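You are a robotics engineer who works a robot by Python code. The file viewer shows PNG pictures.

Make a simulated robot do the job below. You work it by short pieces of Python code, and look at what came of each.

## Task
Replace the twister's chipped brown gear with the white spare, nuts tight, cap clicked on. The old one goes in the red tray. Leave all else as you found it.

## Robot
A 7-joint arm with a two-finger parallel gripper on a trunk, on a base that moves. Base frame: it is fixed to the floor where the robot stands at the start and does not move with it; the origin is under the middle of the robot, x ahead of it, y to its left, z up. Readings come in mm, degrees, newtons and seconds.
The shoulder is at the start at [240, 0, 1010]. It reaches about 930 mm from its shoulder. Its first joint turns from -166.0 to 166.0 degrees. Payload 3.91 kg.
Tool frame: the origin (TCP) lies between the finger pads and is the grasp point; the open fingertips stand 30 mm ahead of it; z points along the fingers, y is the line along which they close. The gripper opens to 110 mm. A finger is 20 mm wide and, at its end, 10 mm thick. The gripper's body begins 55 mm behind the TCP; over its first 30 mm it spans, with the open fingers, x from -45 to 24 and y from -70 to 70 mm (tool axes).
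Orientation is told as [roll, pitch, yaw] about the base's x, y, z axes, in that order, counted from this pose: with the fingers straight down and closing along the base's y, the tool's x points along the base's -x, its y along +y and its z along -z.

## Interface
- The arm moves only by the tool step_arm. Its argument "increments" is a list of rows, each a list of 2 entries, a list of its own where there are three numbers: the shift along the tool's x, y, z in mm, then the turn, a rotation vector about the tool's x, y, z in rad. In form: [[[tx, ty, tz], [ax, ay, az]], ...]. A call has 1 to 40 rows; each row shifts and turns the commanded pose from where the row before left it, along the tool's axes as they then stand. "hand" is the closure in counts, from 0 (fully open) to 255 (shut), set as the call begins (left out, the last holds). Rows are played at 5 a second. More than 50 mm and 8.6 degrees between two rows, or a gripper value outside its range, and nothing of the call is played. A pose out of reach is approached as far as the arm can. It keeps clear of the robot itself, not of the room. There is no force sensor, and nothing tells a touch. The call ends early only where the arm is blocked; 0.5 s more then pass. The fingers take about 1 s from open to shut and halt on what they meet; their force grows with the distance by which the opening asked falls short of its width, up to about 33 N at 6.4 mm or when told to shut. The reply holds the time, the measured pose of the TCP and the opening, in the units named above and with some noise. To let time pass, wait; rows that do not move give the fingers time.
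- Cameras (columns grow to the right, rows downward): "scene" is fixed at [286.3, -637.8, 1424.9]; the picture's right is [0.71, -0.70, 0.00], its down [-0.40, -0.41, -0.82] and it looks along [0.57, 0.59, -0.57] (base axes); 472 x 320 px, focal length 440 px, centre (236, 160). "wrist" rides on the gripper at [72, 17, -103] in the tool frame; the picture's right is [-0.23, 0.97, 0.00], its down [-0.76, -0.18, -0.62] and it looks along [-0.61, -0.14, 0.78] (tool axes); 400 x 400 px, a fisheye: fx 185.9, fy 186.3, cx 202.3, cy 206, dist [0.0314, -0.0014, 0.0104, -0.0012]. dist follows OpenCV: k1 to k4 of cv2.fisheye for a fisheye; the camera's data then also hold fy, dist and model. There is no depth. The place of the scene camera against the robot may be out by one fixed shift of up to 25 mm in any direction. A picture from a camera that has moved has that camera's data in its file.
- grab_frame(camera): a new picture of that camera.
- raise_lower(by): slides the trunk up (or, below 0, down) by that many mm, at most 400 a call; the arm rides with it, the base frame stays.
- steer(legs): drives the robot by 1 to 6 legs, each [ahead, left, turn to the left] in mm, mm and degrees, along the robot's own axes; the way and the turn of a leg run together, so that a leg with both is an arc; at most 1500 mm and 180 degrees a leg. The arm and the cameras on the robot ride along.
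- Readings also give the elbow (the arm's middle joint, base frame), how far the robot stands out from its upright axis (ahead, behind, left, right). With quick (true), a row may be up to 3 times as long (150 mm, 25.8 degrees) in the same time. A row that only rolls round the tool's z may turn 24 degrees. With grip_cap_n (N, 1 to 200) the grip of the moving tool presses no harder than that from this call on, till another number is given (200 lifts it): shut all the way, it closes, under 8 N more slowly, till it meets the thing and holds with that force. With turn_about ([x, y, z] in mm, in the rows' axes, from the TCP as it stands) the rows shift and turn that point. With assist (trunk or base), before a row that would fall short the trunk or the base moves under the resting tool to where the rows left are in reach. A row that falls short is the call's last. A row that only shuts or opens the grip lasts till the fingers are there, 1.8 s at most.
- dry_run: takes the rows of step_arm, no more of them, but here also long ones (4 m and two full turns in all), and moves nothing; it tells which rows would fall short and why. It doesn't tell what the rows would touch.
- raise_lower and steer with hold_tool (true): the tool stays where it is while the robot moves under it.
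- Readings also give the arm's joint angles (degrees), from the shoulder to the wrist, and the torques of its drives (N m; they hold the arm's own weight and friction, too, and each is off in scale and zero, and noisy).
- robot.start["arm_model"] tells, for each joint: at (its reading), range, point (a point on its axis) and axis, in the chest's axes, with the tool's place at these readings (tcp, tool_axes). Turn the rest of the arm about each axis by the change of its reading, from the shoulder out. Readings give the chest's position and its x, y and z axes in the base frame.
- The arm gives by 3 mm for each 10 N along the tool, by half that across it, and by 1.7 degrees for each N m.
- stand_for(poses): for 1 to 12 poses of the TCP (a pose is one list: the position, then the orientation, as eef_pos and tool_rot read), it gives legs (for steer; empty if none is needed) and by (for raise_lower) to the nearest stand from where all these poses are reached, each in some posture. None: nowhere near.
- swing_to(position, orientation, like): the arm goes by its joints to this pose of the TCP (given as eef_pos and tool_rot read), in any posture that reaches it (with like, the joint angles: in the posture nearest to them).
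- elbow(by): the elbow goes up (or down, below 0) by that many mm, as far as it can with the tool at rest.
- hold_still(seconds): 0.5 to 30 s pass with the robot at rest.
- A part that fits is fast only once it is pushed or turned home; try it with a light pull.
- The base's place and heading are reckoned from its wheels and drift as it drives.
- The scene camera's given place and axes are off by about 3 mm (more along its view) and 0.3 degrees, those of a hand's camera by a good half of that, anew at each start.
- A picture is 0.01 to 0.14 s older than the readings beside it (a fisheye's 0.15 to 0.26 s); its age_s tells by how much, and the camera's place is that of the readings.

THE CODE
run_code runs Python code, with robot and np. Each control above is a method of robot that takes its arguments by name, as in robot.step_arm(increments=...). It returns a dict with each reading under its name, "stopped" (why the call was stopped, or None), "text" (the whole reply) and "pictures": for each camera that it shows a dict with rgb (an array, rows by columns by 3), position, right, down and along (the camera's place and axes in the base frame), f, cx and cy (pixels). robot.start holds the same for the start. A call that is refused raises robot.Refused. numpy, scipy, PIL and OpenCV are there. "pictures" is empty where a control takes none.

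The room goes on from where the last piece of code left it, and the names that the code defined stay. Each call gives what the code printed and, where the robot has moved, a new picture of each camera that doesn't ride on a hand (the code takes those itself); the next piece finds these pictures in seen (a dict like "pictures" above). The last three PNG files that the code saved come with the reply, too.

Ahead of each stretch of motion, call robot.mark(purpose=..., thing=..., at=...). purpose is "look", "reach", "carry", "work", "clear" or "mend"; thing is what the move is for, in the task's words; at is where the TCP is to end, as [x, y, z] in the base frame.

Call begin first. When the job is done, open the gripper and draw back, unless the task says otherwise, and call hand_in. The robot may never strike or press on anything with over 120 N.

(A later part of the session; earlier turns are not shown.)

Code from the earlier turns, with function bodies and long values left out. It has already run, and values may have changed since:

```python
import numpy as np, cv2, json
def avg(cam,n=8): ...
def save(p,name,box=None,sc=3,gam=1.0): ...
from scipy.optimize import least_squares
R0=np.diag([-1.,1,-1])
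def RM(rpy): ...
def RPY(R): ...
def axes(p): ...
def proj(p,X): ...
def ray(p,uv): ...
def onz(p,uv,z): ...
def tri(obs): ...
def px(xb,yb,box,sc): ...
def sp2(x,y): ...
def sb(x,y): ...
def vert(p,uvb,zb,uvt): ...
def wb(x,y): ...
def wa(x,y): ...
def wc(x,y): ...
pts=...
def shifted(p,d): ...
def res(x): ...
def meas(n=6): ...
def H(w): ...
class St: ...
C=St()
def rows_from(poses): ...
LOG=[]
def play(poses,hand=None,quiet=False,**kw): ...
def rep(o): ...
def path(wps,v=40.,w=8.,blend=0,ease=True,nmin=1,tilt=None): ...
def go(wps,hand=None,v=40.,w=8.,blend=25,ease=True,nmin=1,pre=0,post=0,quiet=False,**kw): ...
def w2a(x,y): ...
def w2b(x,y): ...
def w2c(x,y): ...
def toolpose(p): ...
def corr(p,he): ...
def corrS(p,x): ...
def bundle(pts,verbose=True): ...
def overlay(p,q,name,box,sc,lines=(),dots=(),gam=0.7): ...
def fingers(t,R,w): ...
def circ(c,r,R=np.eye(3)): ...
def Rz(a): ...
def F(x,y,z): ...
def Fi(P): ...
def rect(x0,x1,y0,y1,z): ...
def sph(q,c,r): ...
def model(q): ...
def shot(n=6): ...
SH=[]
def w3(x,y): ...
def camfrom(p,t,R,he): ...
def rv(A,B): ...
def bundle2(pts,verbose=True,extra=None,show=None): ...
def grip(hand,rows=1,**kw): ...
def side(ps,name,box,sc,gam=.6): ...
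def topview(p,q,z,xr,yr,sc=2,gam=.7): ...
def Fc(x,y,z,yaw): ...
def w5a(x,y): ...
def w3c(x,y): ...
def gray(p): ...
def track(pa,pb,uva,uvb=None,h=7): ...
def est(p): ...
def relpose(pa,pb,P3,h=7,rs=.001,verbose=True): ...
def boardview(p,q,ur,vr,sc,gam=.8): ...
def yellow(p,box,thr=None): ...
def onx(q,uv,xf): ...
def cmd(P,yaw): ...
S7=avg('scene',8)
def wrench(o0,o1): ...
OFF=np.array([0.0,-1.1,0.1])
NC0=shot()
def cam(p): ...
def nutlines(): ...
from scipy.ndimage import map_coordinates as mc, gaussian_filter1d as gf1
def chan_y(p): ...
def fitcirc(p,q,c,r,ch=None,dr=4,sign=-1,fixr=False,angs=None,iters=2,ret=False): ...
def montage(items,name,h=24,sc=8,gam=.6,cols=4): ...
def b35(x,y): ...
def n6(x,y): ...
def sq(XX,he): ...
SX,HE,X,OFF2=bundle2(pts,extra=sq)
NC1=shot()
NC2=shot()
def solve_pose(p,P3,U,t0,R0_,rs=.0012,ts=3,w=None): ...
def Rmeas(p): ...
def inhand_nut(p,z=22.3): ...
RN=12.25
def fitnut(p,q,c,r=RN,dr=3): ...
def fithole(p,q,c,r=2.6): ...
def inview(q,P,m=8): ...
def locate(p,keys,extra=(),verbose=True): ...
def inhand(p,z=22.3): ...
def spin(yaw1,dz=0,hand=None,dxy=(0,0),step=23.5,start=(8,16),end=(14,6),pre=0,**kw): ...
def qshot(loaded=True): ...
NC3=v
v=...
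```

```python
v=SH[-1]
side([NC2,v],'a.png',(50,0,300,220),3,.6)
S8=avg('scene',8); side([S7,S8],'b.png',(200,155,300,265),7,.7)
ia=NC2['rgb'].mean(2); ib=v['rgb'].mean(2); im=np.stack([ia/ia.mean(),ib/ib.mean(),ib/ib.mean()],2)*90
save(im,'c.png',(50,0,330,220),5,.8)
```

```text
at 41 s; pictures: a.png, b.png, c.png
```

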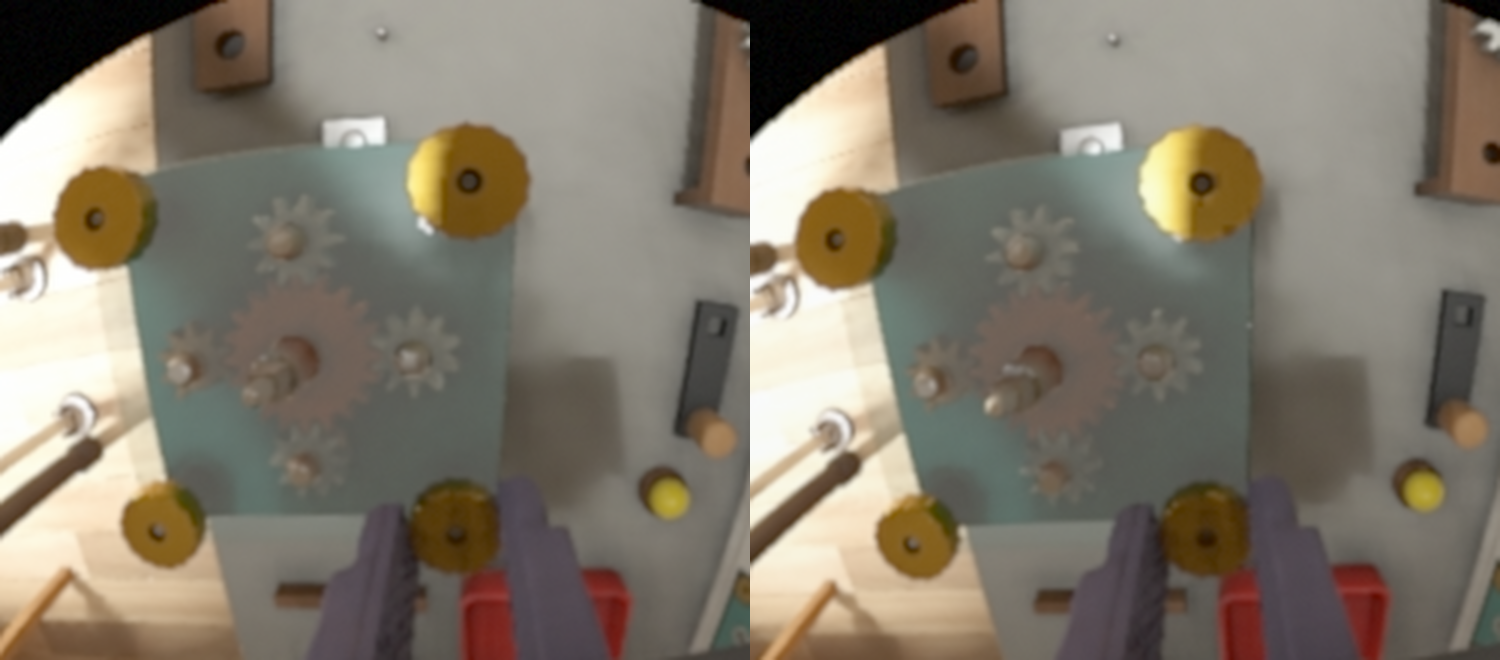

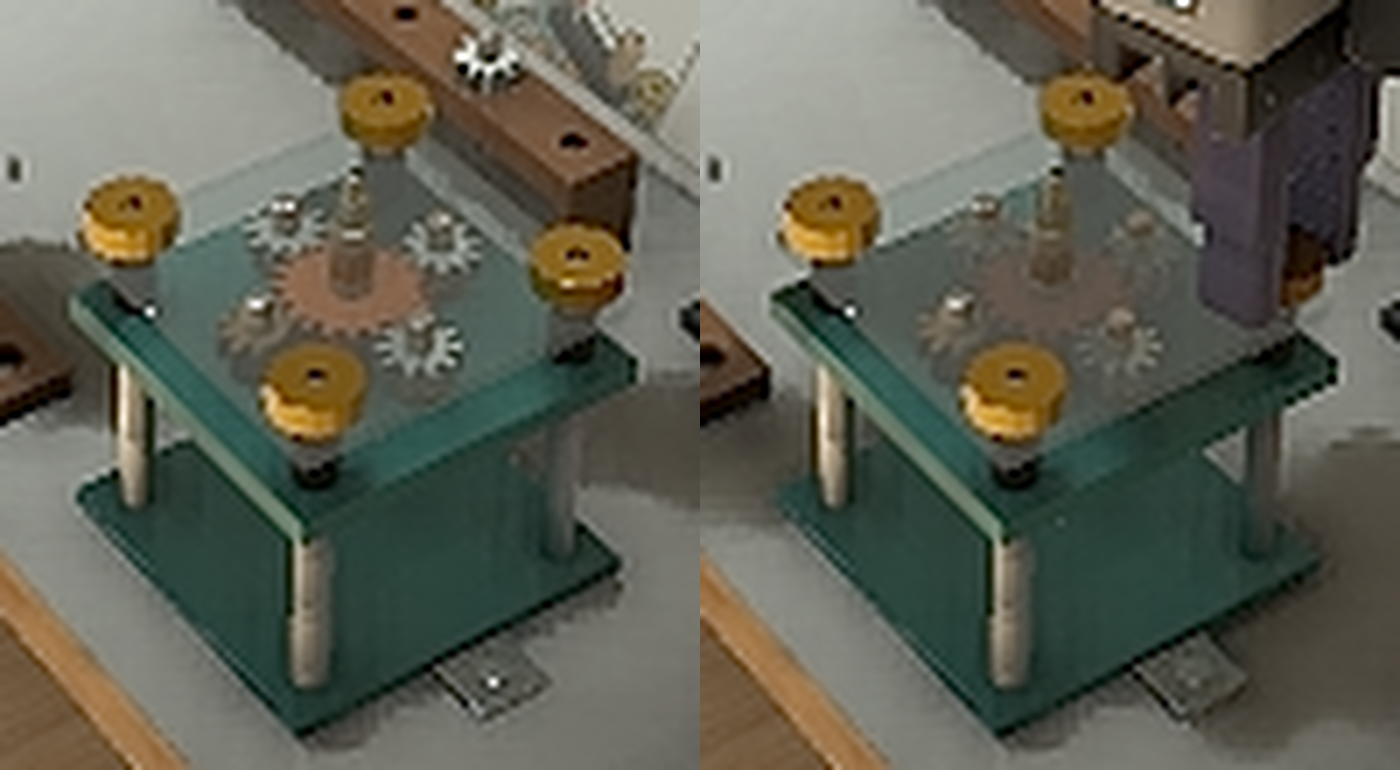

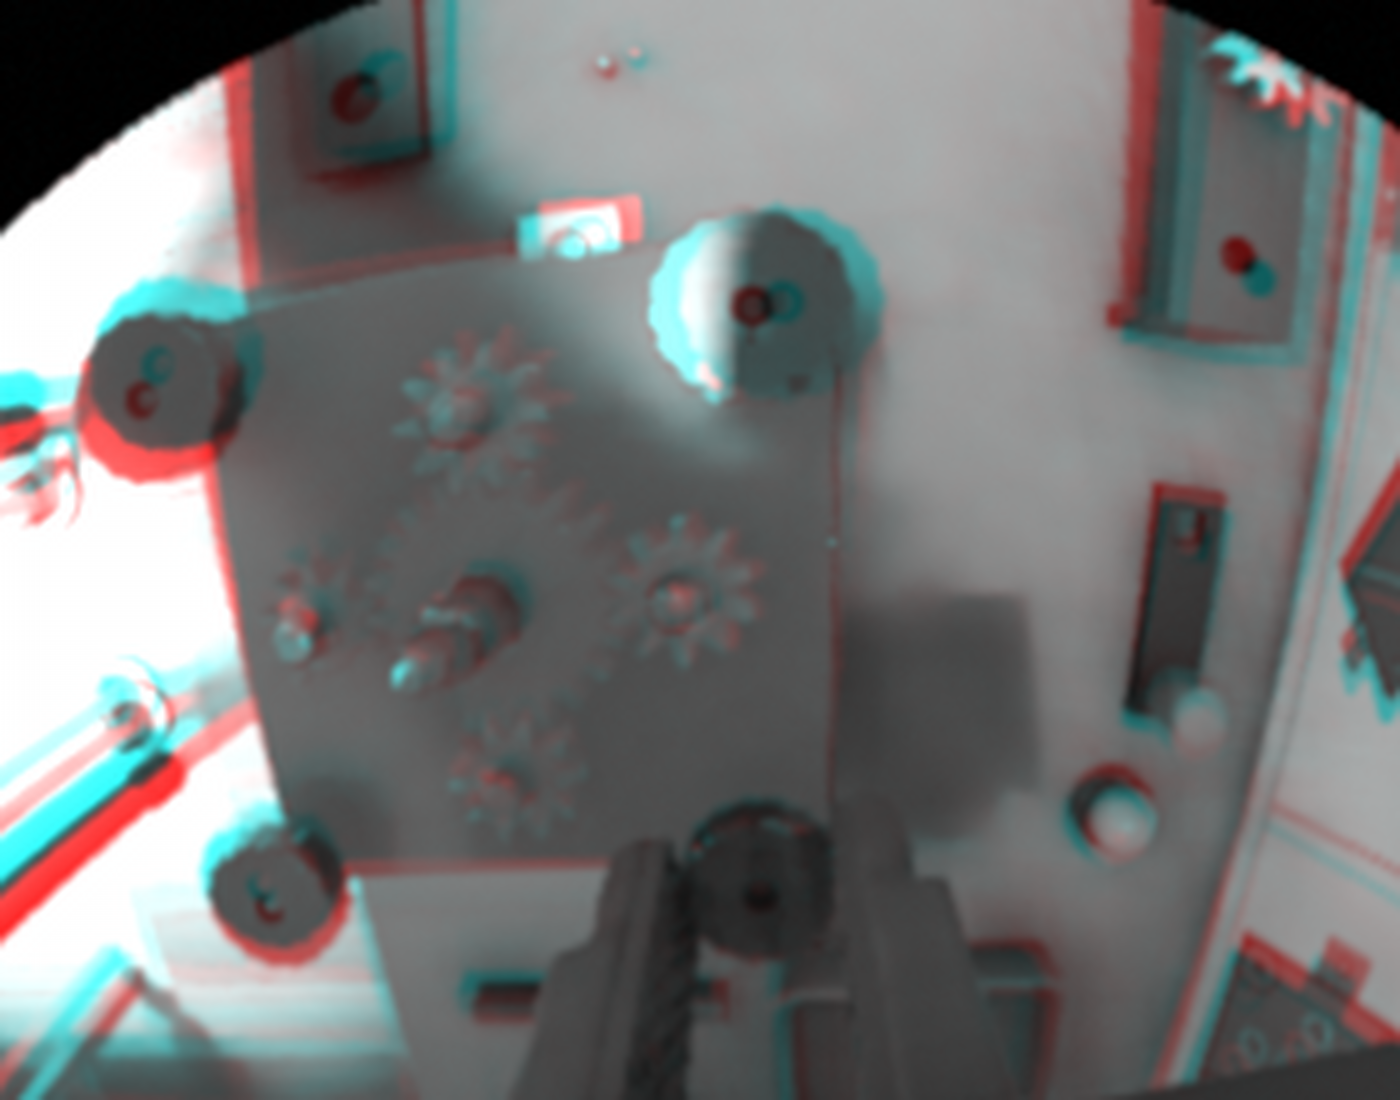

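```python
v=qshot(); locate(v,'ABD'); print(inhand(v))
o=spin(-45,dz=-2.0,hand=H(33),pre=1,end=(14,5,0))
v=qshot(False); locate(v,'ABD'); print(inhand(v)); NC4=v
for i,(yw,dz) in enumerate([(62,2.0),(169,.25),(275,.25)]):
    o=spin(yw,dz=dz,hand=255,pre=1 if i==0 else 0,end=(14,5,0))
    v=qshot(); print(v['t']-v['cp'],inhand(v))
    if (v['t'][2]+v['read'][2])/2-v['cp'][2]>-1.0: print('seems free'); break
locate(v,'ABD')
side([NC4,v],'a.png',(160,135,245,215),8,.6)
```

```text
located [ 775.26 -246.99  932.81] [ -0.16  -0.05 -87.26] -cmd [-0.22 -0.01 -2.89] ['A', 'B', 'D'] [2.69 2.59 2.89] res [ 0.02 -0.23  0.04  0.32 -0.17 -0.02]
(array([-1.02, -0.07, 22.3 ]), np.float64(2.66), np.int64(22), array([202.13, 179.44]))
t 45.5 pos [774.8, -248.3, 932.2] rot [0.2, 0.0, -45.1] err [-0.68 -1.33 -1.5 ] [ 0.14 -0.14 -0.1 ] grip 32.8 
   q [-46.2, 97.1, 75.5, 111.5, 78.1, 100.8, 157.7] tq [-0.2, 15.56, -7.62, -1.03, 0.11, 0.01, -0.07] chest z 1011.0
located [ 774.34 -247.38  932.88] [  0.11  -0.03 -43.3 ] -cmd [-1.14 -0.41 -0.82] ['A', 'B', 'D'] [2.74 2.81 2.81] res [-0.11 -0.04  0.05 -0.14  0.14  0.21]
(array([-1.28,  0.04, 22.3 ]), np.float64(2.65), np.int64(22), array([202.33, 179.69]))
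t 47.9 pos [775.1, -247.8, 932.5] rot [0.1, 0.0, 62.0] err [-0.38 -0.83 -3.2 ] [0.05 0.09 0.  ] grip 23.5 
   q [-48.2, 107.2, 82.2, 111.3, 71.1, 90.9, 53.5] tq [-0.1, 17.36, -9.32, -3.1, 0.09, -0.32, -0.1] chest z 1011.6
[ 0.89 -1.35 -2.09] (array([-1.14, -0.11, 22.3 ]), np.float64(2.63), np.int64(22), array([202.1 , 179.58]))
t 49.7 pos [775.6, -246.5, 933.1] rot [0.3, -0.1, 168.8] err [ 0.12  0.47 -2.85] [-0.28  0.16 -0.2 ] grip 23.5 
   q [-48.8, 110.5, 84.0, 111.3, 68.6, 87.8, -52.2] tq [-0.03, 16.94, -9.06, -3.76, 0.2, -0.3, -0.11] chest z 1009.8
[-1.76 -0.6  -2.25] (array([-1.07,  0.01, 22.3 ]), np.float64(2.64), np.int64(24), array([202.23, 179.47]))
t 51.4 pos [775.7, -246.7, 933.4] rot [0.0, -0.2, -84.6] err [ 0.22  0.27 -2.8 ] [-0.2  -0.02  0.4 ] grip 23.5 
   q [-49.0, 113.1, 85.7, 111.3, 66.9, 85.4, -157.6] tq [-0.96, 16.64, -7.89, -4.47, 0.88, -0.01, -0.07] chest z 1010.6
[-0.12  0.35 -2.13] (array([-1.04,  0.02, 22.3 ]), np.float64(2.59), np.int64(22), array([202.24, 179.44]))
located [ 775.16 -246.95  933.29] [ -0.04  -0.17 -87.36] -cmd [-0.32  0.02 -2.91] ['A', 'B', 'D'] [2.71 2.61 2.86] res [ 0.07 -0.33  0.01  0.26 -0.24  0.02]
at 51 s; pictures: scene, a.png
```

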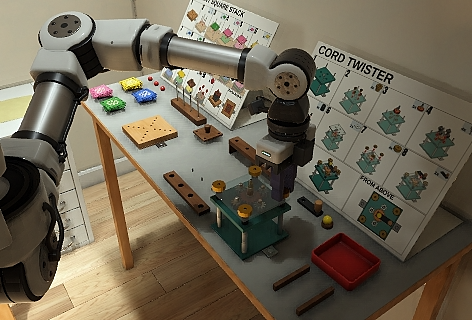

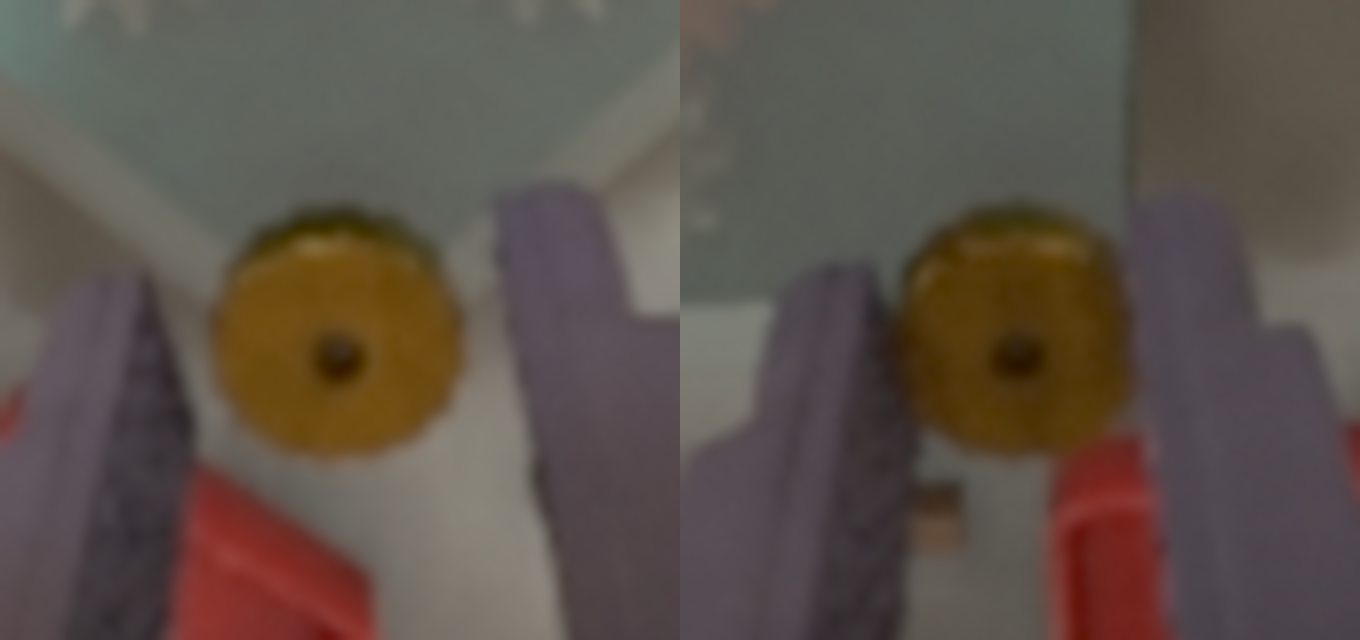

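```python
def nutz(v,k):
    uv=inhand(v)[3]; d=ray(v['q'],uv); p0=v['q']['position']; s_=np.dot(X[k][:2]-p0[:2],d[:2])/np.dot(d[:2],d[:2]); P=p0+d*s_
    return P[2],P[:2]-X[k][:2]
for n,v in[('NC0',NC0),('NC1',NC1),('NC2',NC2),('NC3',NC3),('end2',SH[-6]),('NC4',NC4),('end3',SH[-1])]:
    locate(v,'ABD',verbose=False); print(n,nutz(v,'C'),v['bt'],RPY(v['bR']))
side([NC0,NC3,NC4],'a.png',(183,158,221,198),13,.5)
for l in LOG[-12:]: print(l[2]['time_s'],l[2]['joint torques'],l[2]['grip_width'])
```

```text
NC0 (np.float64(910.3527844556589), array([-0.21, -0.13])) [ 774.53 -245.36  932.87] [  0.06  -0.11 -44.85]
NC1 (np.float64(910.2717187981319), array([-0.07, -0.04])) [ 775.11 -247.81  932.  ] [  0.03  -0.18 -45.24]
NC2 (np.float64(910.754903624701), array([ 0.03, -0.  ])) [ 774.9  -247.68  932.57] [ -0.15  -0.01 -84.97]
NC3 (np.float64(911.2257821076984), array([-0.09, -0.06])) [ 775.09 -247.16  933.2 ] [ -0.05   0.05 -44.93]
end2 (np.float64(911.5954986742217), array([ 0.19, -0.04])) [ 775.26 -246.96  932.75] [ -0.16  -0.05 -87.25]
NC4 (np.float64(911.995198991026), array([-0.28, -0.18])) [ 774.34 -247.38  932.88] [  0.11  -0.03 -43.3 ]
end3 (np.float64(912.1892004766697), array([ 0.2 , -0.04])) [ 775.16 -246.95  933.29] [ -0.04  -0.17 -87.36]
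25.1 [-0.19, 15.65, -7.43, -1.2, 0.19, -0.14, -0.1] 38.4
25.6 [0.53, 15.23, -7.72, -1.46, 0.12, -0.01, -0.02] 38.4
26.4 [-0.07, 15.87, -7.33, -1.64, 0.11, -0.06, -0.02] 23.2
30.5 [-1.74, 16.18, -8.66, -4.01, 0.42, 0.47, -0.01] 23.2
35.4 [0.21, 15.65, -7.52, -0.98, 0.14, -0.21, -0.12] 33.8
37.8 [0.63, 16.96, -9.59, -3.61, 0.36, -0.81, -0.09] 23.9
39.6 [0.08, 16.6, -9.4, -3.21, 0.0, -0.38, -0.1] 23.9
41.3 [-0.64, 16.67, -8.62, -2.81, -0.13, 0.31, -0.07] 23.9
45.5 [-0.2, 15.56, -7.62, -1.03, 0.11, 0.01, -0.07] 32.8
47.9 [-0.1, 17.36, -9.32, -3.1, 0.09, -0.32, -0.1] 23.5
49.7 [-0.03, 16.94, -9.06, -3.76, 0.2, -0.3, -0.11] 23.5
51.4 [-0.96, 16.64, -7.89, -4.47, 0.88, -0.01, -0.07] 23.5
at 51 s; pictures: a.png
```

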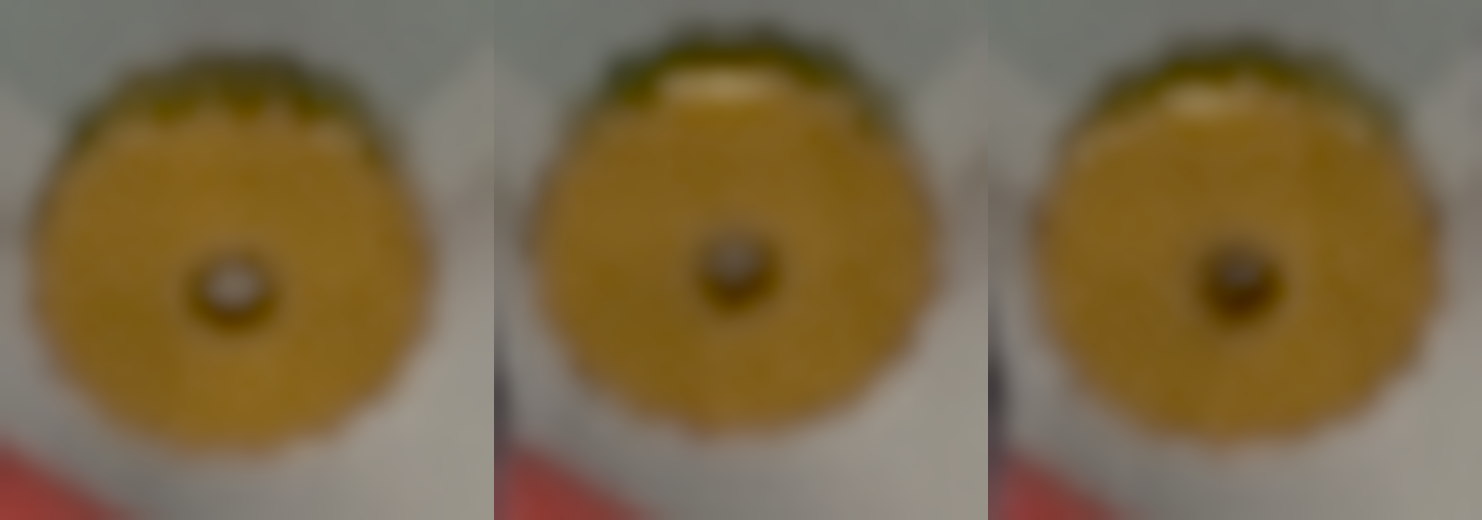

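```python
END=(14,5,1)
def zerr(v): return (v['t'][2]+v['read'][2])/2-v['cp'][2]
free=False
for s_ in range(2):
    o=spin(-45,dz=-1.9,hand=H(33),pre=1,end=END)
    v=qshot(False); locate(v,'ABD'); print('nut top',nutz(v,'C'))
    for i,(yw,dz) in enumerate([(62,2.1),(169,.25),(275,.25)]):
        o=spin(yw,dz=dz,hand=255,pre=1 if i==0 else 0,end=END)
        v=qshot(); print('zerr',zerr(v),inhand(v))
        if zerr(v)>-1.0: print('seems free'); free=True; break
    if free: break
side([NC4,v],'a.png',(160,135,245,215),8,.6)
```

```text
t 55.7 pos [775.8, -248.1, 933.5] rot [0.0, -0.1, -44.8] err [ 0.32 -1.13 -0.8 ] [-0.07 -0.07  0.2 ] grip 33.3 
   q [-46.6, 98.7, 76.4, 111.2, 76.8, 99.3, 158.0] tq [0.08, 16.36, -7.4, -1.37, 0.08, -0.1, -0.02] chest z 1009.5
located [ 775.57 -247.22  933.83] [ -0.01  -0.02 -44.85] -cmd [ 0.08 -0.25 -0.47] ['A', 'B', 'D'] [2.71 2.81 2.82] res [-0.05 -0.05  0.   -0.01  0.08  0.05]
nut top (np.float64(913.0543705859693), array([-0.2 , -0.12]))
t 58.0 pos [775.3, -247.7, 933.7] rot [0.0, -0.1, 62.1] err [-0.18 -0.73 -2.7 ] [ 0.09 -0.05  0.1 ] grip 23.6 
   q [-48.7, 109.8, 83.3, 111.2, 69.2, 88.8, 54.3] tq [0.1, 16.33, -8.39, -3.39, 0.09, -0.29, -0.04] chest z 1009.4
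zerr -1.9129993000818786 (array([-0.68,  0.1 , 22.3 ]), np.float64(2.67), np.int64(24), array([202.23, 179.03]))
t 59.8 pos [775.8, -248.1, 934.9] rot [0.0, -0.2, 169.2] err [ 0.32 -1.13 -1.75] [0.04 0.2  0.2 ] grip 23.6 
   q [-48.5, 108.8, 82.8, 111.2, 69.8, 89.8, -53.2] tq [-0.64, 16.49, -8.12, -4.35, 0.66, -0.31, -0.03] chest z 1010.3
zerr -1.7902320124533162 (array([-0.6 ,  0.01, 22.3 ]), np.float64(2.56), np.int64(23), array([202.09, 178.97]))
t 61.6 pos [776.3, -248.5, 935.1] rot [-0.1, -0.2, -85.2] err [ 0.82 -1.53 -1.8 ] [-0.21  0.08 -0.2 ] grip 23.6 
   q [-48.9, 111.4, 84.5, 111.2, 67.9, 87.0, -157.8] tq [-1.12, 16.73, -7.79, -4.45, 0.66, 0.03, -0.06] chest z 1010.5
zerr -1.9654209486150194 (array([-0.54,  0.06, 22.3 ]), np.float64(2.61), np.int64(22), array([202.14, 178.89]))
t 65.9 pos [775.8, -248.7, 935.5] rot [0.1, -0.1, -44.9] err [ 0.32 -1.73  0.5 ] [ 0.   -0.14  0.1 ] grip 33.5 
   q [-46.4, 98.3, 75.7, 111.2, 77.0, 100.0, 157.9] tq [0.6, 16.0, -7.13, -1.26, 0.13, -0.05, -0.05] chest z 1010.3
located [ 774.9  -247.22  934.68] [  0.02  -0.06 -43.91] -cmd [-0.58 -0.25 -0.32] ['A', 'B', 'D'] [2.72 2.81 2.77] res [-0.24 -0.04  0.08 -0.08  0.25  0.13]
nut top (np.float64(913.6583971194797), array([-0.32, -0.21]))
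t 68.4 pos [775.6, -248.6, 935.7] rot [0.1, -0.1, 62.2] err [ 0.12 -1.63 -1.4 ] [0.14 0.04 0.2 ] grip 23.8 
   q [-48.3, 108.3, 82.2, 111.0, 70.1, 90.5, 53.8] tq [-0.21, 16.12, -8.25, -2.8, -0.02, -0.19, -0.02] chest z 1010.3
zerr -1.6862797624796713 (array([-0.79,  0.06, 22.3 ]), np.float64(2.58), np.int64(24), array([202.22, 179.16]))
t 70.3 pos [775.9, -247.2, 936.6] rot [0.2, -0.2, 169.1] err [ 0.42 -0.23 -0.75] [-0.16  0.23  0.1 ] grip 23.8 
   q [-48.5, 108.3, 82.3, 111.0, 69.9, 90.3, -53.2] tq [0.25, 15.94, -8.05, -2.2, -0.02, -0.05, -0.08] chest z 1009.8
zerr -0.3886776191354784 (array([-0.82,  0.08, 22.3 ]), np.float64(2.56), np.int64(24), array([202.24, 179.18]))
seems free
at 70 s; pictures: scene, a.png
```

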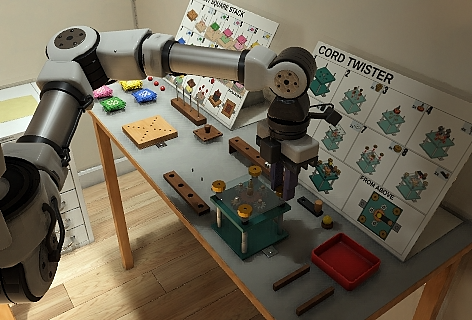

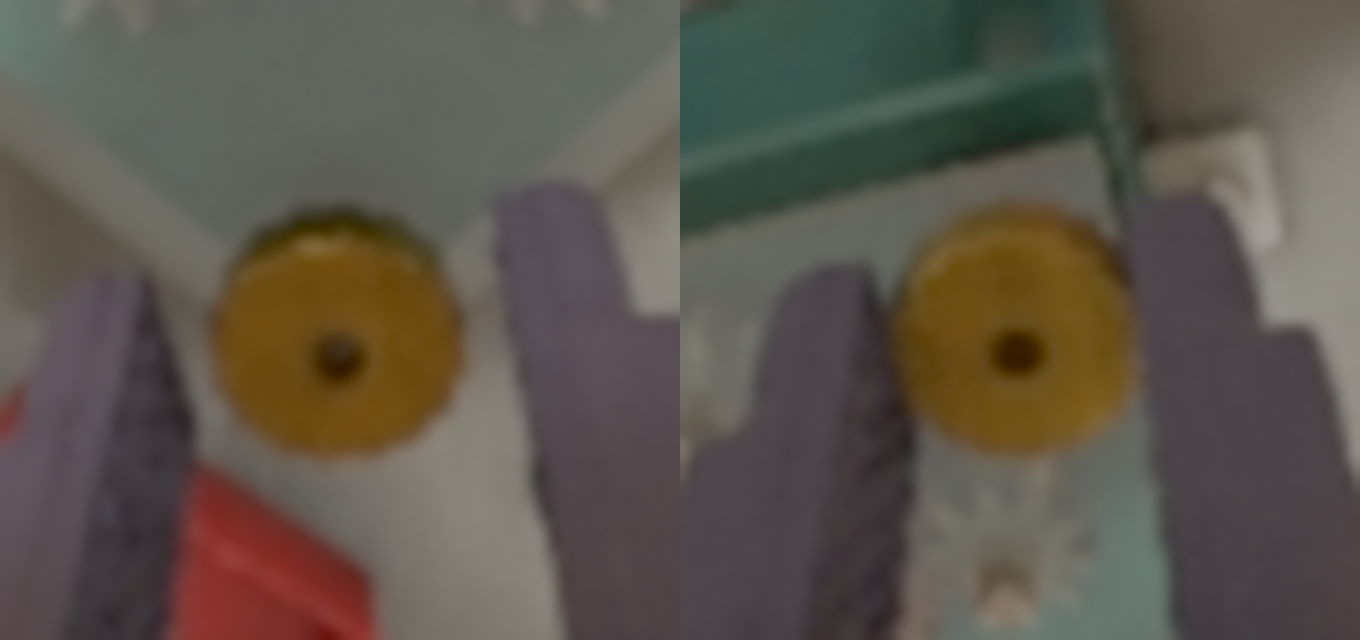

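```python
o=spin(260.4,dz=3,end=END)
v=qshot(); print('zerr',zerr(v),inhand(v)); locate(v,'ABD'); NCfree=v
save(v,'a.png',(50,0,330,220),5,.6)
```

```text
t 72.4 pos [775.2, -247.5, 939.8] rot [0.1, 0.0, -99.4] err [-0.28 -0.53 -0.55] [-0.02 -0.1   0.2 ] grip 23.8 
   q [-48.5, 108.8, 82.3, 111.0, 69.7, 90.2, -144.4] tq [0.43, 15.59, -7.63, -2.76, -0.02, 0.0, 0.0] chest z 1011.4
zerr -0.45701073020893546 (array([-0.82,  0.22, 22.3 ]), np.float64(2.64), np.int64(24), array([202.43, 179.15]))
located [ 774.89 -246.77  938.42] [ -0.01  -0.   -99.46] -cmd [-0.6   0.2  -1.93] ['A', 'B', 'D'] [2.74 2.73 2.75] res [-0.07  0.04 -0.07 -0.04  0.37 -0.02]
at 72 s; pictures: scene, a.png
```

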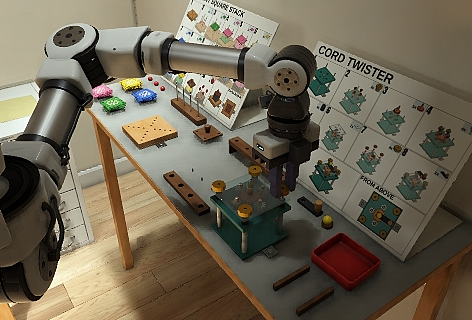

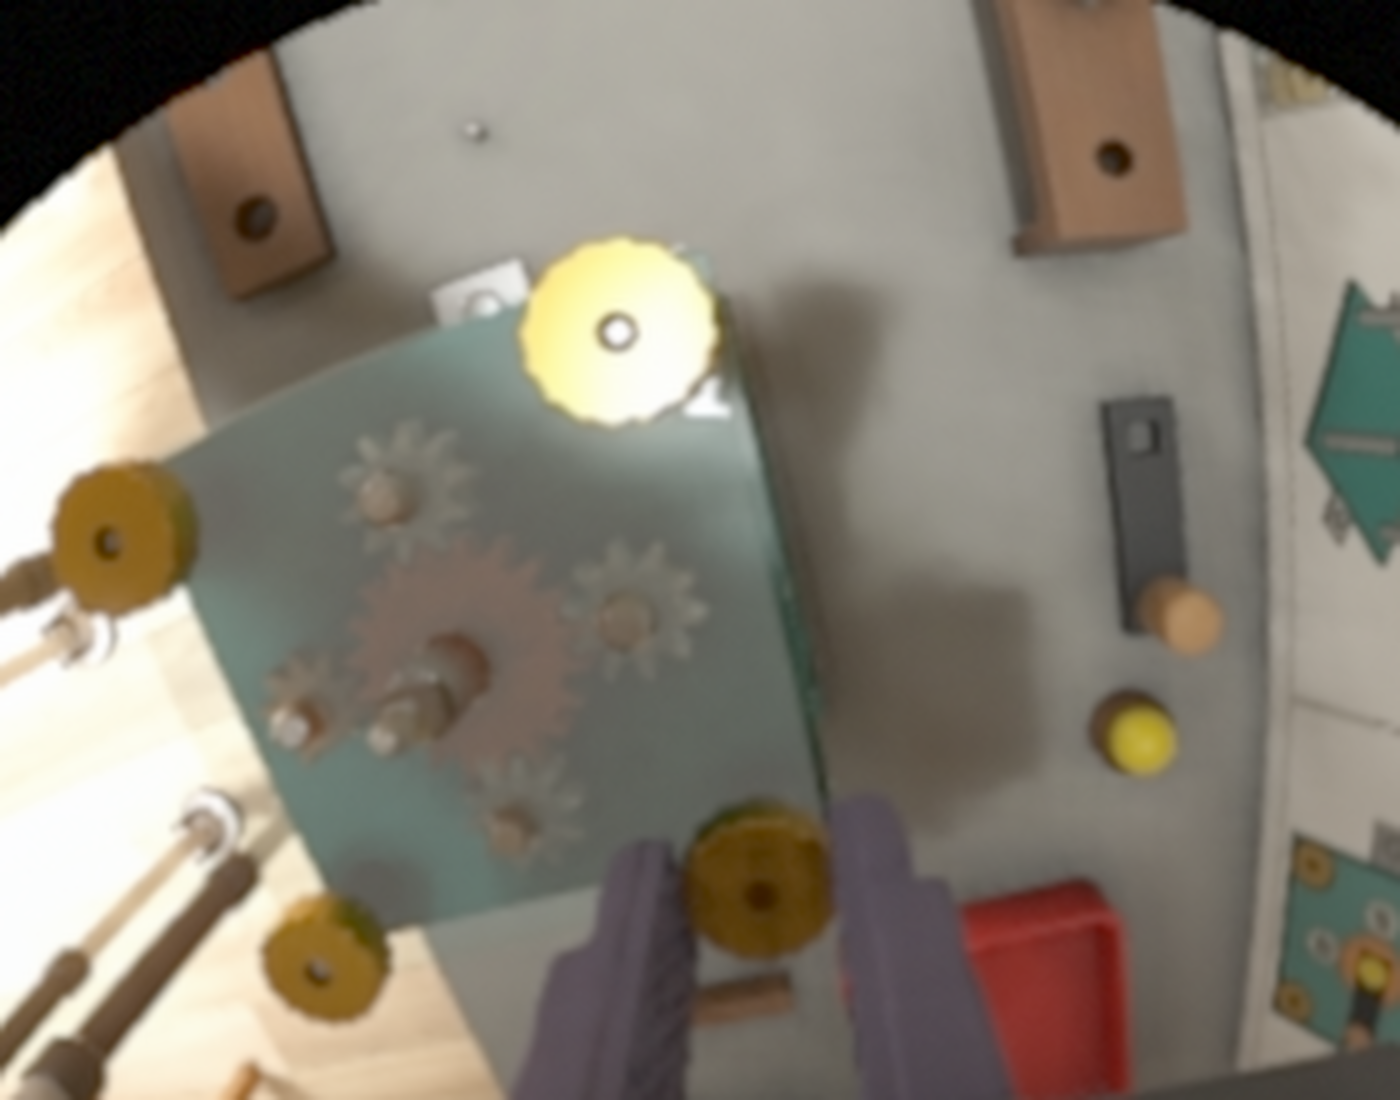

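```python
O=np.mean([X[k] for k in 'ABCD'],0); ang=np.degrees(np.arctan2(*(X['B']+X['C']-X['A']-X['D'])[1::-1])); print(O,ang)
OFF=np.array([-0.3,-0.5,-0.2]); YD=260.4
PARK={'C':(68,125),'D':(68,160),'A':(68,195),'B':(68,230)}
def Fc(x,y,z,yaw): return cmd(F(x,y,z),yaw)
px_,py_=PARK['C']
wp=[(C.p[0],C.p[1],978,YD),Fc(px_,py_,978,YD),Fc(px_,py_,843,YD)]
print(robot.dry_run(increments=rows_from([(q[:3],RM([0,0,q[3]])) for q in path(wp,v=35,blend=20)]))['text'])
robot.mark(purpose='carry',thing='nut (far right)',at=list(F(px_,py_,837)))
def join(*segs):
    """segments (wps,v,blend) played as one call, each starting where the last ended"""
    p0,y0=C.p.copy(),C.yaw; out=[]
    for wps,v,bl,ease in segs:
        Q=path(wps,v,8.3,bl,ease); out+=list(Q); C.p=Q[-1,:3].copy(); C.yaw=Q[-1,3]
    C.p,C.yaw=p0,y0; return out
def run(Q,hand=None,pre=0,post=0,**kw):
    poses=[(C.p.copy(),C.R.copy())]*pre+[(q[:3].copy(),RM([0,0,q[3]])) for q in Q]; poses+=[poses[-1]]*post
    o=play(poses,hand,**kw); C.yaw=Q[-1][3]; return o
o=run(join(([(C.p[0],C.p[1],C.p[2]+12,YD)],6,0,False),(wp,35,20,True)))
v0=qshot(False); print(inhand(v0),zerr(v0))
o=go([Fc(px_,py_,837,YD)],v=4,post=1)
v=qshot(); print(inhand(v),zerr(v),wrench(LOG[-2][2],LOG[-1][2]))
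side([v0,v],'a.png',(100,60,300,230),4,.6)
```

```text
[ 741.   -198.84  910.35] -9.842740185853195
every row is in reach
t 75.5 pos [829.0, -88.5, 841.7] rot [0.1, 0.0, -99.5] err [-0.67 -1.7  -1.5 ] [-0.02 -0.1   0.1 ] grip 23.8 
   q [-61.5, 98.3, 90.9, 103.7, 82.2, 87.2, -122.5] tq [0.0, 17.78, -8.17, -0.76, 0.11, -0.19, -0.13] chest z 1008.4
(array([-0.78,  0.07, 22.3 ]), np.float64(2.65), np.int64(18), array([202.23, 179.14])) -1.7745138146322006
t 76.6 pos [828.9, -88.4, 835.7] rot [0.1, 0.0, -99.5] err [-0.77 -1.6  -1.5 ] [-0.02 -0.1   0.1 ] grip 23.8 
   q [-61.4, 97.9, 91.4, 103.5, 82.6, 86.8, -122.3] tq [0.29, 16.99, -7.79, -1.31, 0.13, -0.1, 0.0] chest z 1008.4
(array([-1.17,  0.51, 22.3 ]), np.float64(2.39), np.int64(12), array([202.89, 179.46])) -0.5868935954676999 [ 0.29 -0.79  0.38 -0.55  0.02  0.09  0.13]
at 77 s; pictures: scene, a.png
```

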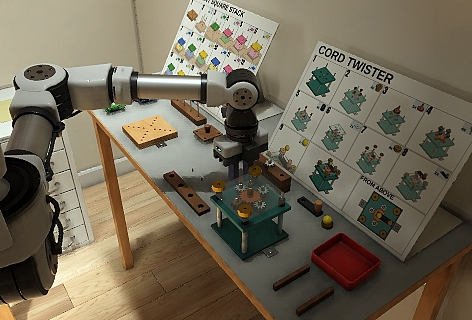

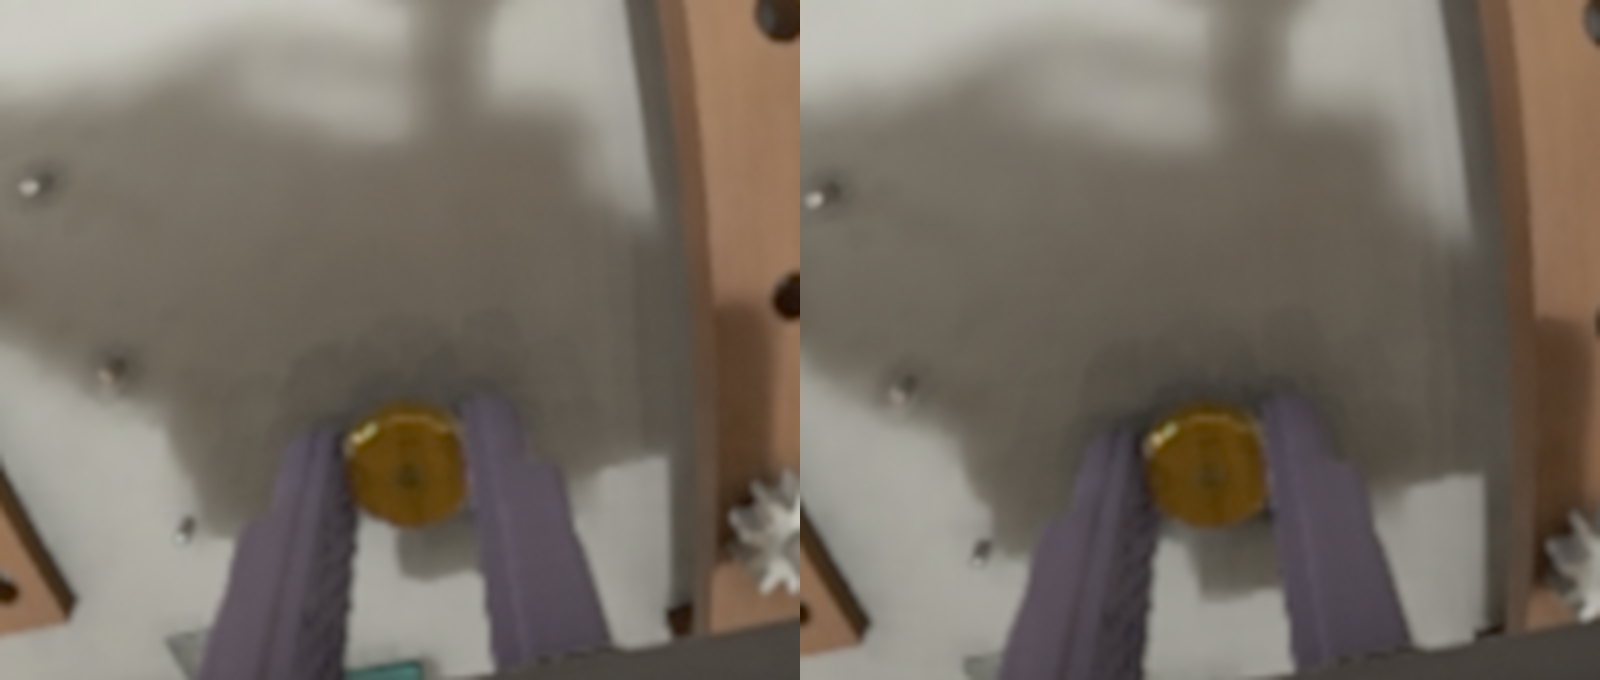

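```python
for k in ['pin1','pin2','pin3','pin4','r3','r5','h1','h2','h3','h4']: print(k,Fi(X[k]))
LM=[X['pin1'],X['pin2'],X['pin3'],X['r3'],F(138,195,841),F(138,111,850),X['h4']]
relpose(v0,v,LM,h=6); v1=v
o=go([Fc(px_,py_,835,YD)],v=4,post=2)
v=qshot(); print(zerr(v),wrench(LOG[-2][2],LOG[-1][2])); relpose(v1,v,LM,h=6)
save(v,'a.png',None,3.5,.7)
```

```text
pin1 [ 10.36 110.96 801.98]
pin2 [  9.92 153.06 804.26]
pin3 [  9.26 196.68 803.58]
pin4 [  9.69 239.37 804.06]
r3 [136.01 152.93 841.34]
r5 [136.5   67.76 840.93]
h1 [-45.12 240.1  810.75]
h2 [-45.08 196.46 810.61]
h3 [-45.21 153.57 810.14]
h4 [-44.96 110.84 810.06]
actual minus commanded motion [-0.23  1.04 -1.88] rot deg [-0.01  0.01  0.01] resid px [ 0.12 -0.13 -0.24  0.22  0.1  -0.22 -0.    0.05 -0.04 -0.04  0.01  0.14] match [0.17 0.19 0.24 0.08 0.05 0.63 0.13]
t 77.7 pos [830.2, -85.7, 834.7] rot [0.1, 0.0, -99.5] err [ 0.53  1.1  -0.5 ] [-0.02 -0.1   0.1 ] grip 23.8 
   q [-61.5, 97.8, 91.6, 103.5, 82.8, 86.6, -122.1] tq [0.37, 17.06, -8.11, -0.66, 0.11, -0.07, -0.03] chest z 1008.4
-0.6282337051246714 [ 0.08  0.07 -0.32  0.65 -0.02  0.03 -0.03]
actual minus commanded motion [0.74 1.03 0.21] rot deg [-0.02 -0.01 -0.05] resid px [-0.05  0.08 -0.02 -1.33  0.11 -0.05  0.04  0.13 -0.06 -0.02 -0.01  0.07] match [0.18 0.35 0.3  0.11 0.1  0.58 0.06]
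at 78 s; pictures: scene, a.png
```

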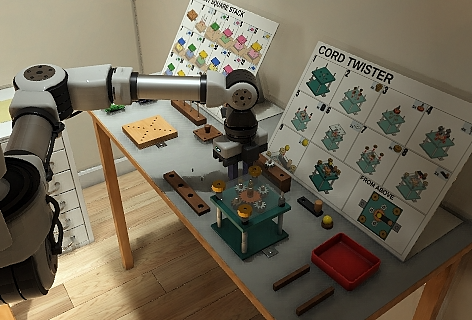

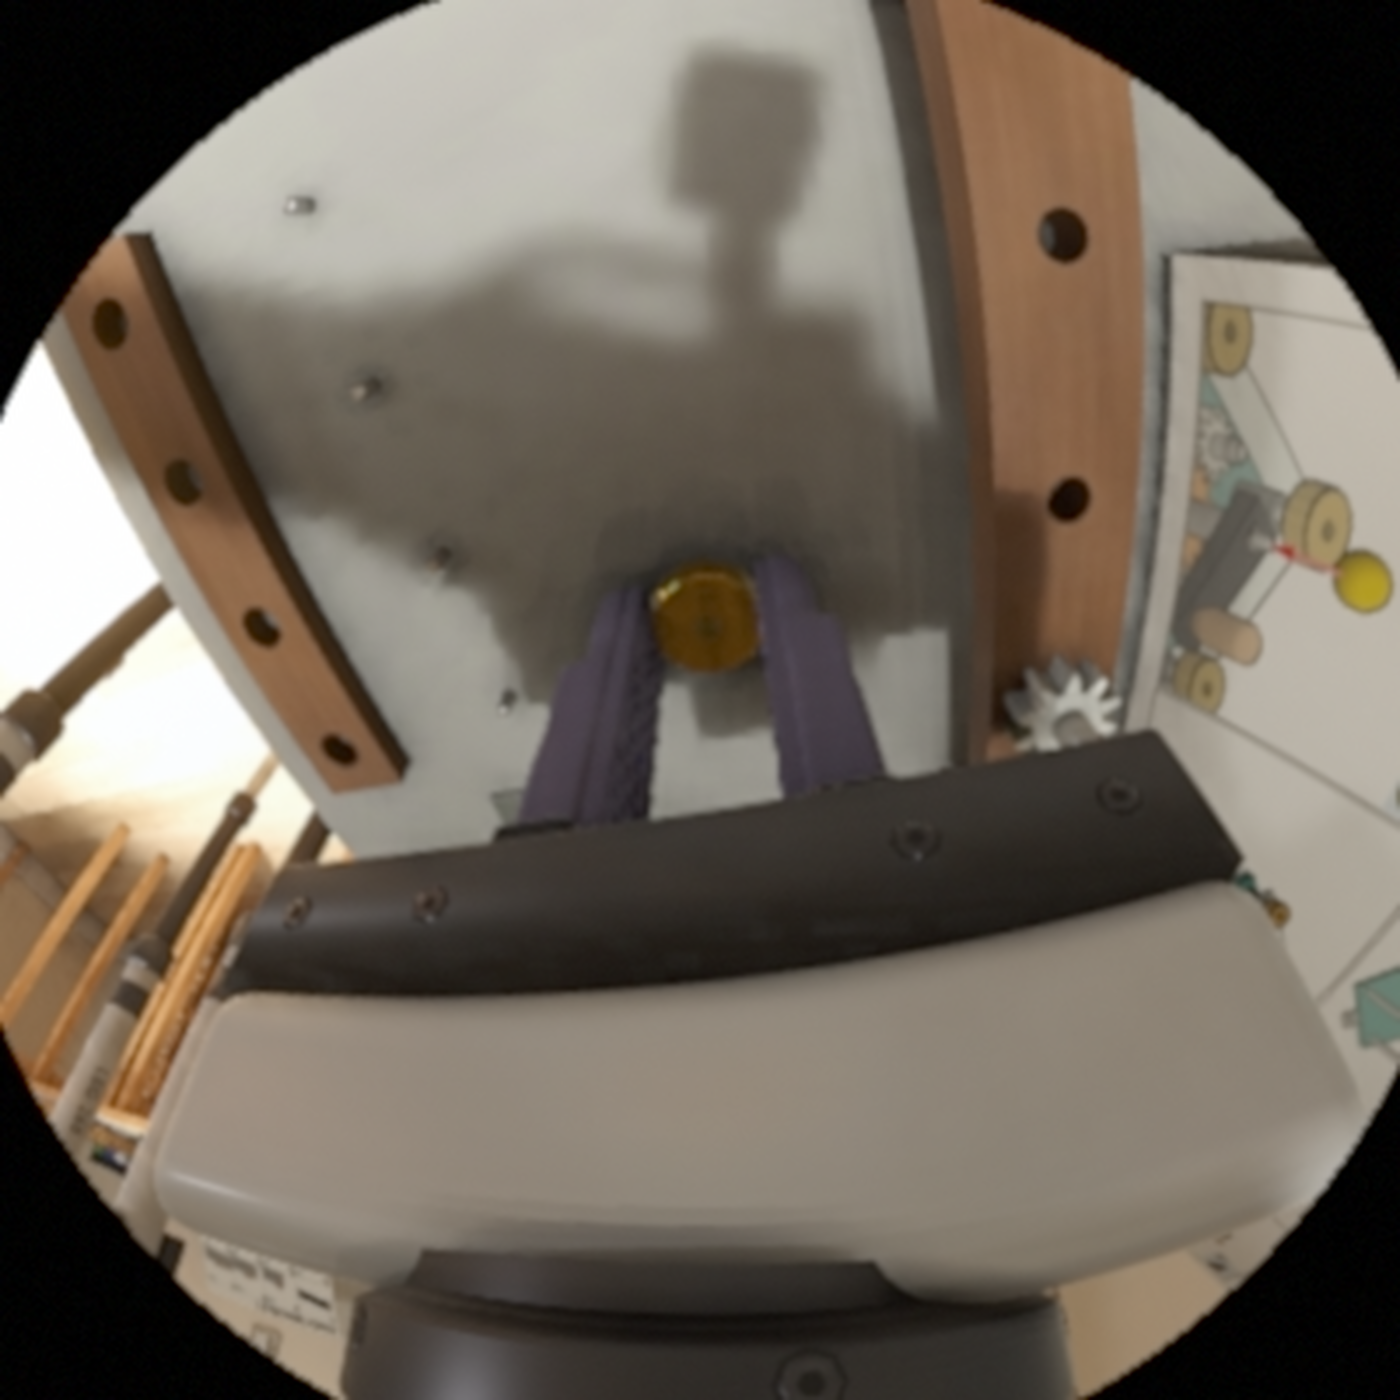

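```python
VP=v
for k,uv in dict(h1=(109,323),h2=(184,482),h3=(262,627),h4=(339,748),r3=(1069,499)).items(): pts[k].append((VP,b35(*uv)))
VP['loaded']=False
for k in'ABCD':
    pts[k]=[(p,uv) for p,uv in pts[k] if p is not NC0]
    c,r,inl=fithole(NC0,NC0['q'],X[k]); pts[k].append((NC0,tuple(proj(NC0['q'],c)[0])))
for w_ in(NC2,NCfree):
    for k,uv in w_['nutuv'].items(): pts[k].append((w_,tuple(uv)))
pts['h4']+= [(NC2,b35(443,51)),(NCfree,px(257,217,(50,0),5))]; pts['r5']+=[(NC2,b35(1056,194)),(NCfree,px(1114,158,(50,0),5))]
pts['pin1t']=[(VP,b35(504,706)),(NC2,b35(619,38)),(NCfree,px(474,130,(50,0),5)),(NC0,b35(954,117))]
for k in['pin1','pin2','pin3','pin4']: pts.pop(k)
NCfree['loaded']=False
SX,HE,X2,OFF2=bundle2(pts,extra=sq); X.update(X2)
q=VP['q']; print(VP['bt'])
for top,bot in[((133,236),(152,234)),((395,779),(409,768))]:
    T_=onz(q,b35(*top),X['h3'][2]); d=ray(q,b35(*bot)); s_=np.dot((T_-q['position'])[:2],d[:2])/np.dot(d[:2],d[:2]); print(T_,q['position']+s_*d)
S9=avg('scene',8); save(S9,'a.png',(205,165,295,230),15,.7)
overlay(VP,q,'b.png',(10,50,170,240),7)
```

```text
scene [-13.52   5.45 -13.04] [-0.02 -0.34 -0.17] he [-1.68 -0.09 -0.02] [0.17 0.01 0.09] sd [0.32 0.3  1.2 ] off [-0.39 -0.78 -0.12] [-0.05  0.01  0.1 ] rms 0.7274388054166091
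view 0 [ 554.56  -11.5  1069.04] [-0.    0.03  0.04] -cmd None []
view 1 [ 651.32 -180.65 1069.33] [-0.1  -0.04 -0.06] -cmd [ 0.12 -1.25  0.13] [('h1', array([-0.6,  0. ]))]
view 2 [829.57 -86.7  834.83] [  0.04  -0.04 -99.52] -cmd [-0.1   0.11 -0.37] []
view 3 [ 774.86 -248.27  932.88] [ -0.18   0.03 -84.99] -cmd [-1.02 -1.29 -1.12] []
view 4 [ 775.04 -247.4   939.59] [ -0.01  -0.01 -99.44] -cmd [-0.44 -0.43 -0.76] []
view 5 [ 774.59 -245.81  933.17] [  0.06  -0.13 -44.82] -cmd [-0.61 -0.74  0.27] []
view 6 [ 735.32 -198.26 1001.69] [ 0.09  0.09 79.92] -cmd [-0.68 -1.26 -0.31] [('r5', array([-0.3, -0.7])), ('gtopL', array([-0.1,  0.8]))]
view 7 [ 741.16 -198.5   951.24] [ 0.03  0.07 80.52] -cmd [-0.84 -0.2  -0.06] []
view 8 [ 741.8  -199.2   981.46] [ 0.04  0.05 80.52] -cmd [-0.2  -0.9   0.46] []
view 9 [ 888.54 -219.23  847.78] [ 0.05  0.1  80.56] -cmd [-0.41 -1.61 -0.33] []
h1 [737.66  44.74 809.9 ] [0.58 0.61 1.36]
h2 [730.49   2.09 809.56] [0.55 0.52 1.36]
h3 [722.77 -40.13 809.54] [0.51 0.46 1.35]
h4 [715.71 -82.1  809.53] [0.37 0.4  1.33]
A [ 706.63 -150.43  910.39] [0.28 0.32 1.29]
B [ 789.44 -164.83  910.35] [0.25 0.27 1.29]
C [ 774.99 -247.61  910.48] [0.24 0.23 1.3 ]
D [ 692.22 -233.25  910.5 ] [0.28 0.25 1.29]
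cap [ 740.72 -199.6   927.9 ] [0.33 0.4  1.46]
knob [ 732.39 -243.65  941.8 ] [0.32 0.31 1.49]
r5 [ 887.48 -155.62  840.29] [0.75 0.41 1.68]
r3 [902.35 -70.94 840.03] [0.49 0.45 1.34]
gtopN [ 710.74 -193.81  899.31] [0.29 0.29 1.39]
gtopL [ 745.62 -169.45  898.31] [0.31 0.34 1.54]
disc [ 866.29 -296.46  807.27] [0.46 0.42 1.63]
baseA [ 695.8  -135.87  802.84] [0.69 0.56 1.71]
baseD [ 677.52 -244.13  803.7 ] [0.71 0.58 1.82]
topA [ 697.34 -135.62  874.57] [0.78 0.64 1.83]
topD [ 677.72 -243.92  879.62] [0.37 0.36 1.56]
screw [ 729.16 -265.5   805.03] [0.4  0.35 1.4 ]
topC [ 785.36 -261.92  877.68] [0.33 0.3  1.28]
rail1a [ 668.81 -327.99  811.63] [0.52 0.53 1.66]
rail1b [ 747.08 -341.12  811.28] [0.59 0.55 1.72]
rail2b [ 736.84 -400.22  811.98] [0.61 0.68 1.67]
rail2a [ 658.65 -386.52  810.21] [0.78 0.72 1.79]
tabC [ 739.68 -277.05  803.08] [0.45 0.37 1.42]
pin1t [769.89 -91.79 805.66] [0.35 0.38 1.35]
[829.57 -86.7  834.83]
[756.18  55.02 809.54] [756.24  55.1  803.35]
[724.87 -98.73 809.54] [ 726.11 -100.74  803.17]
at 78 s; pictures: a.png, b.png
```

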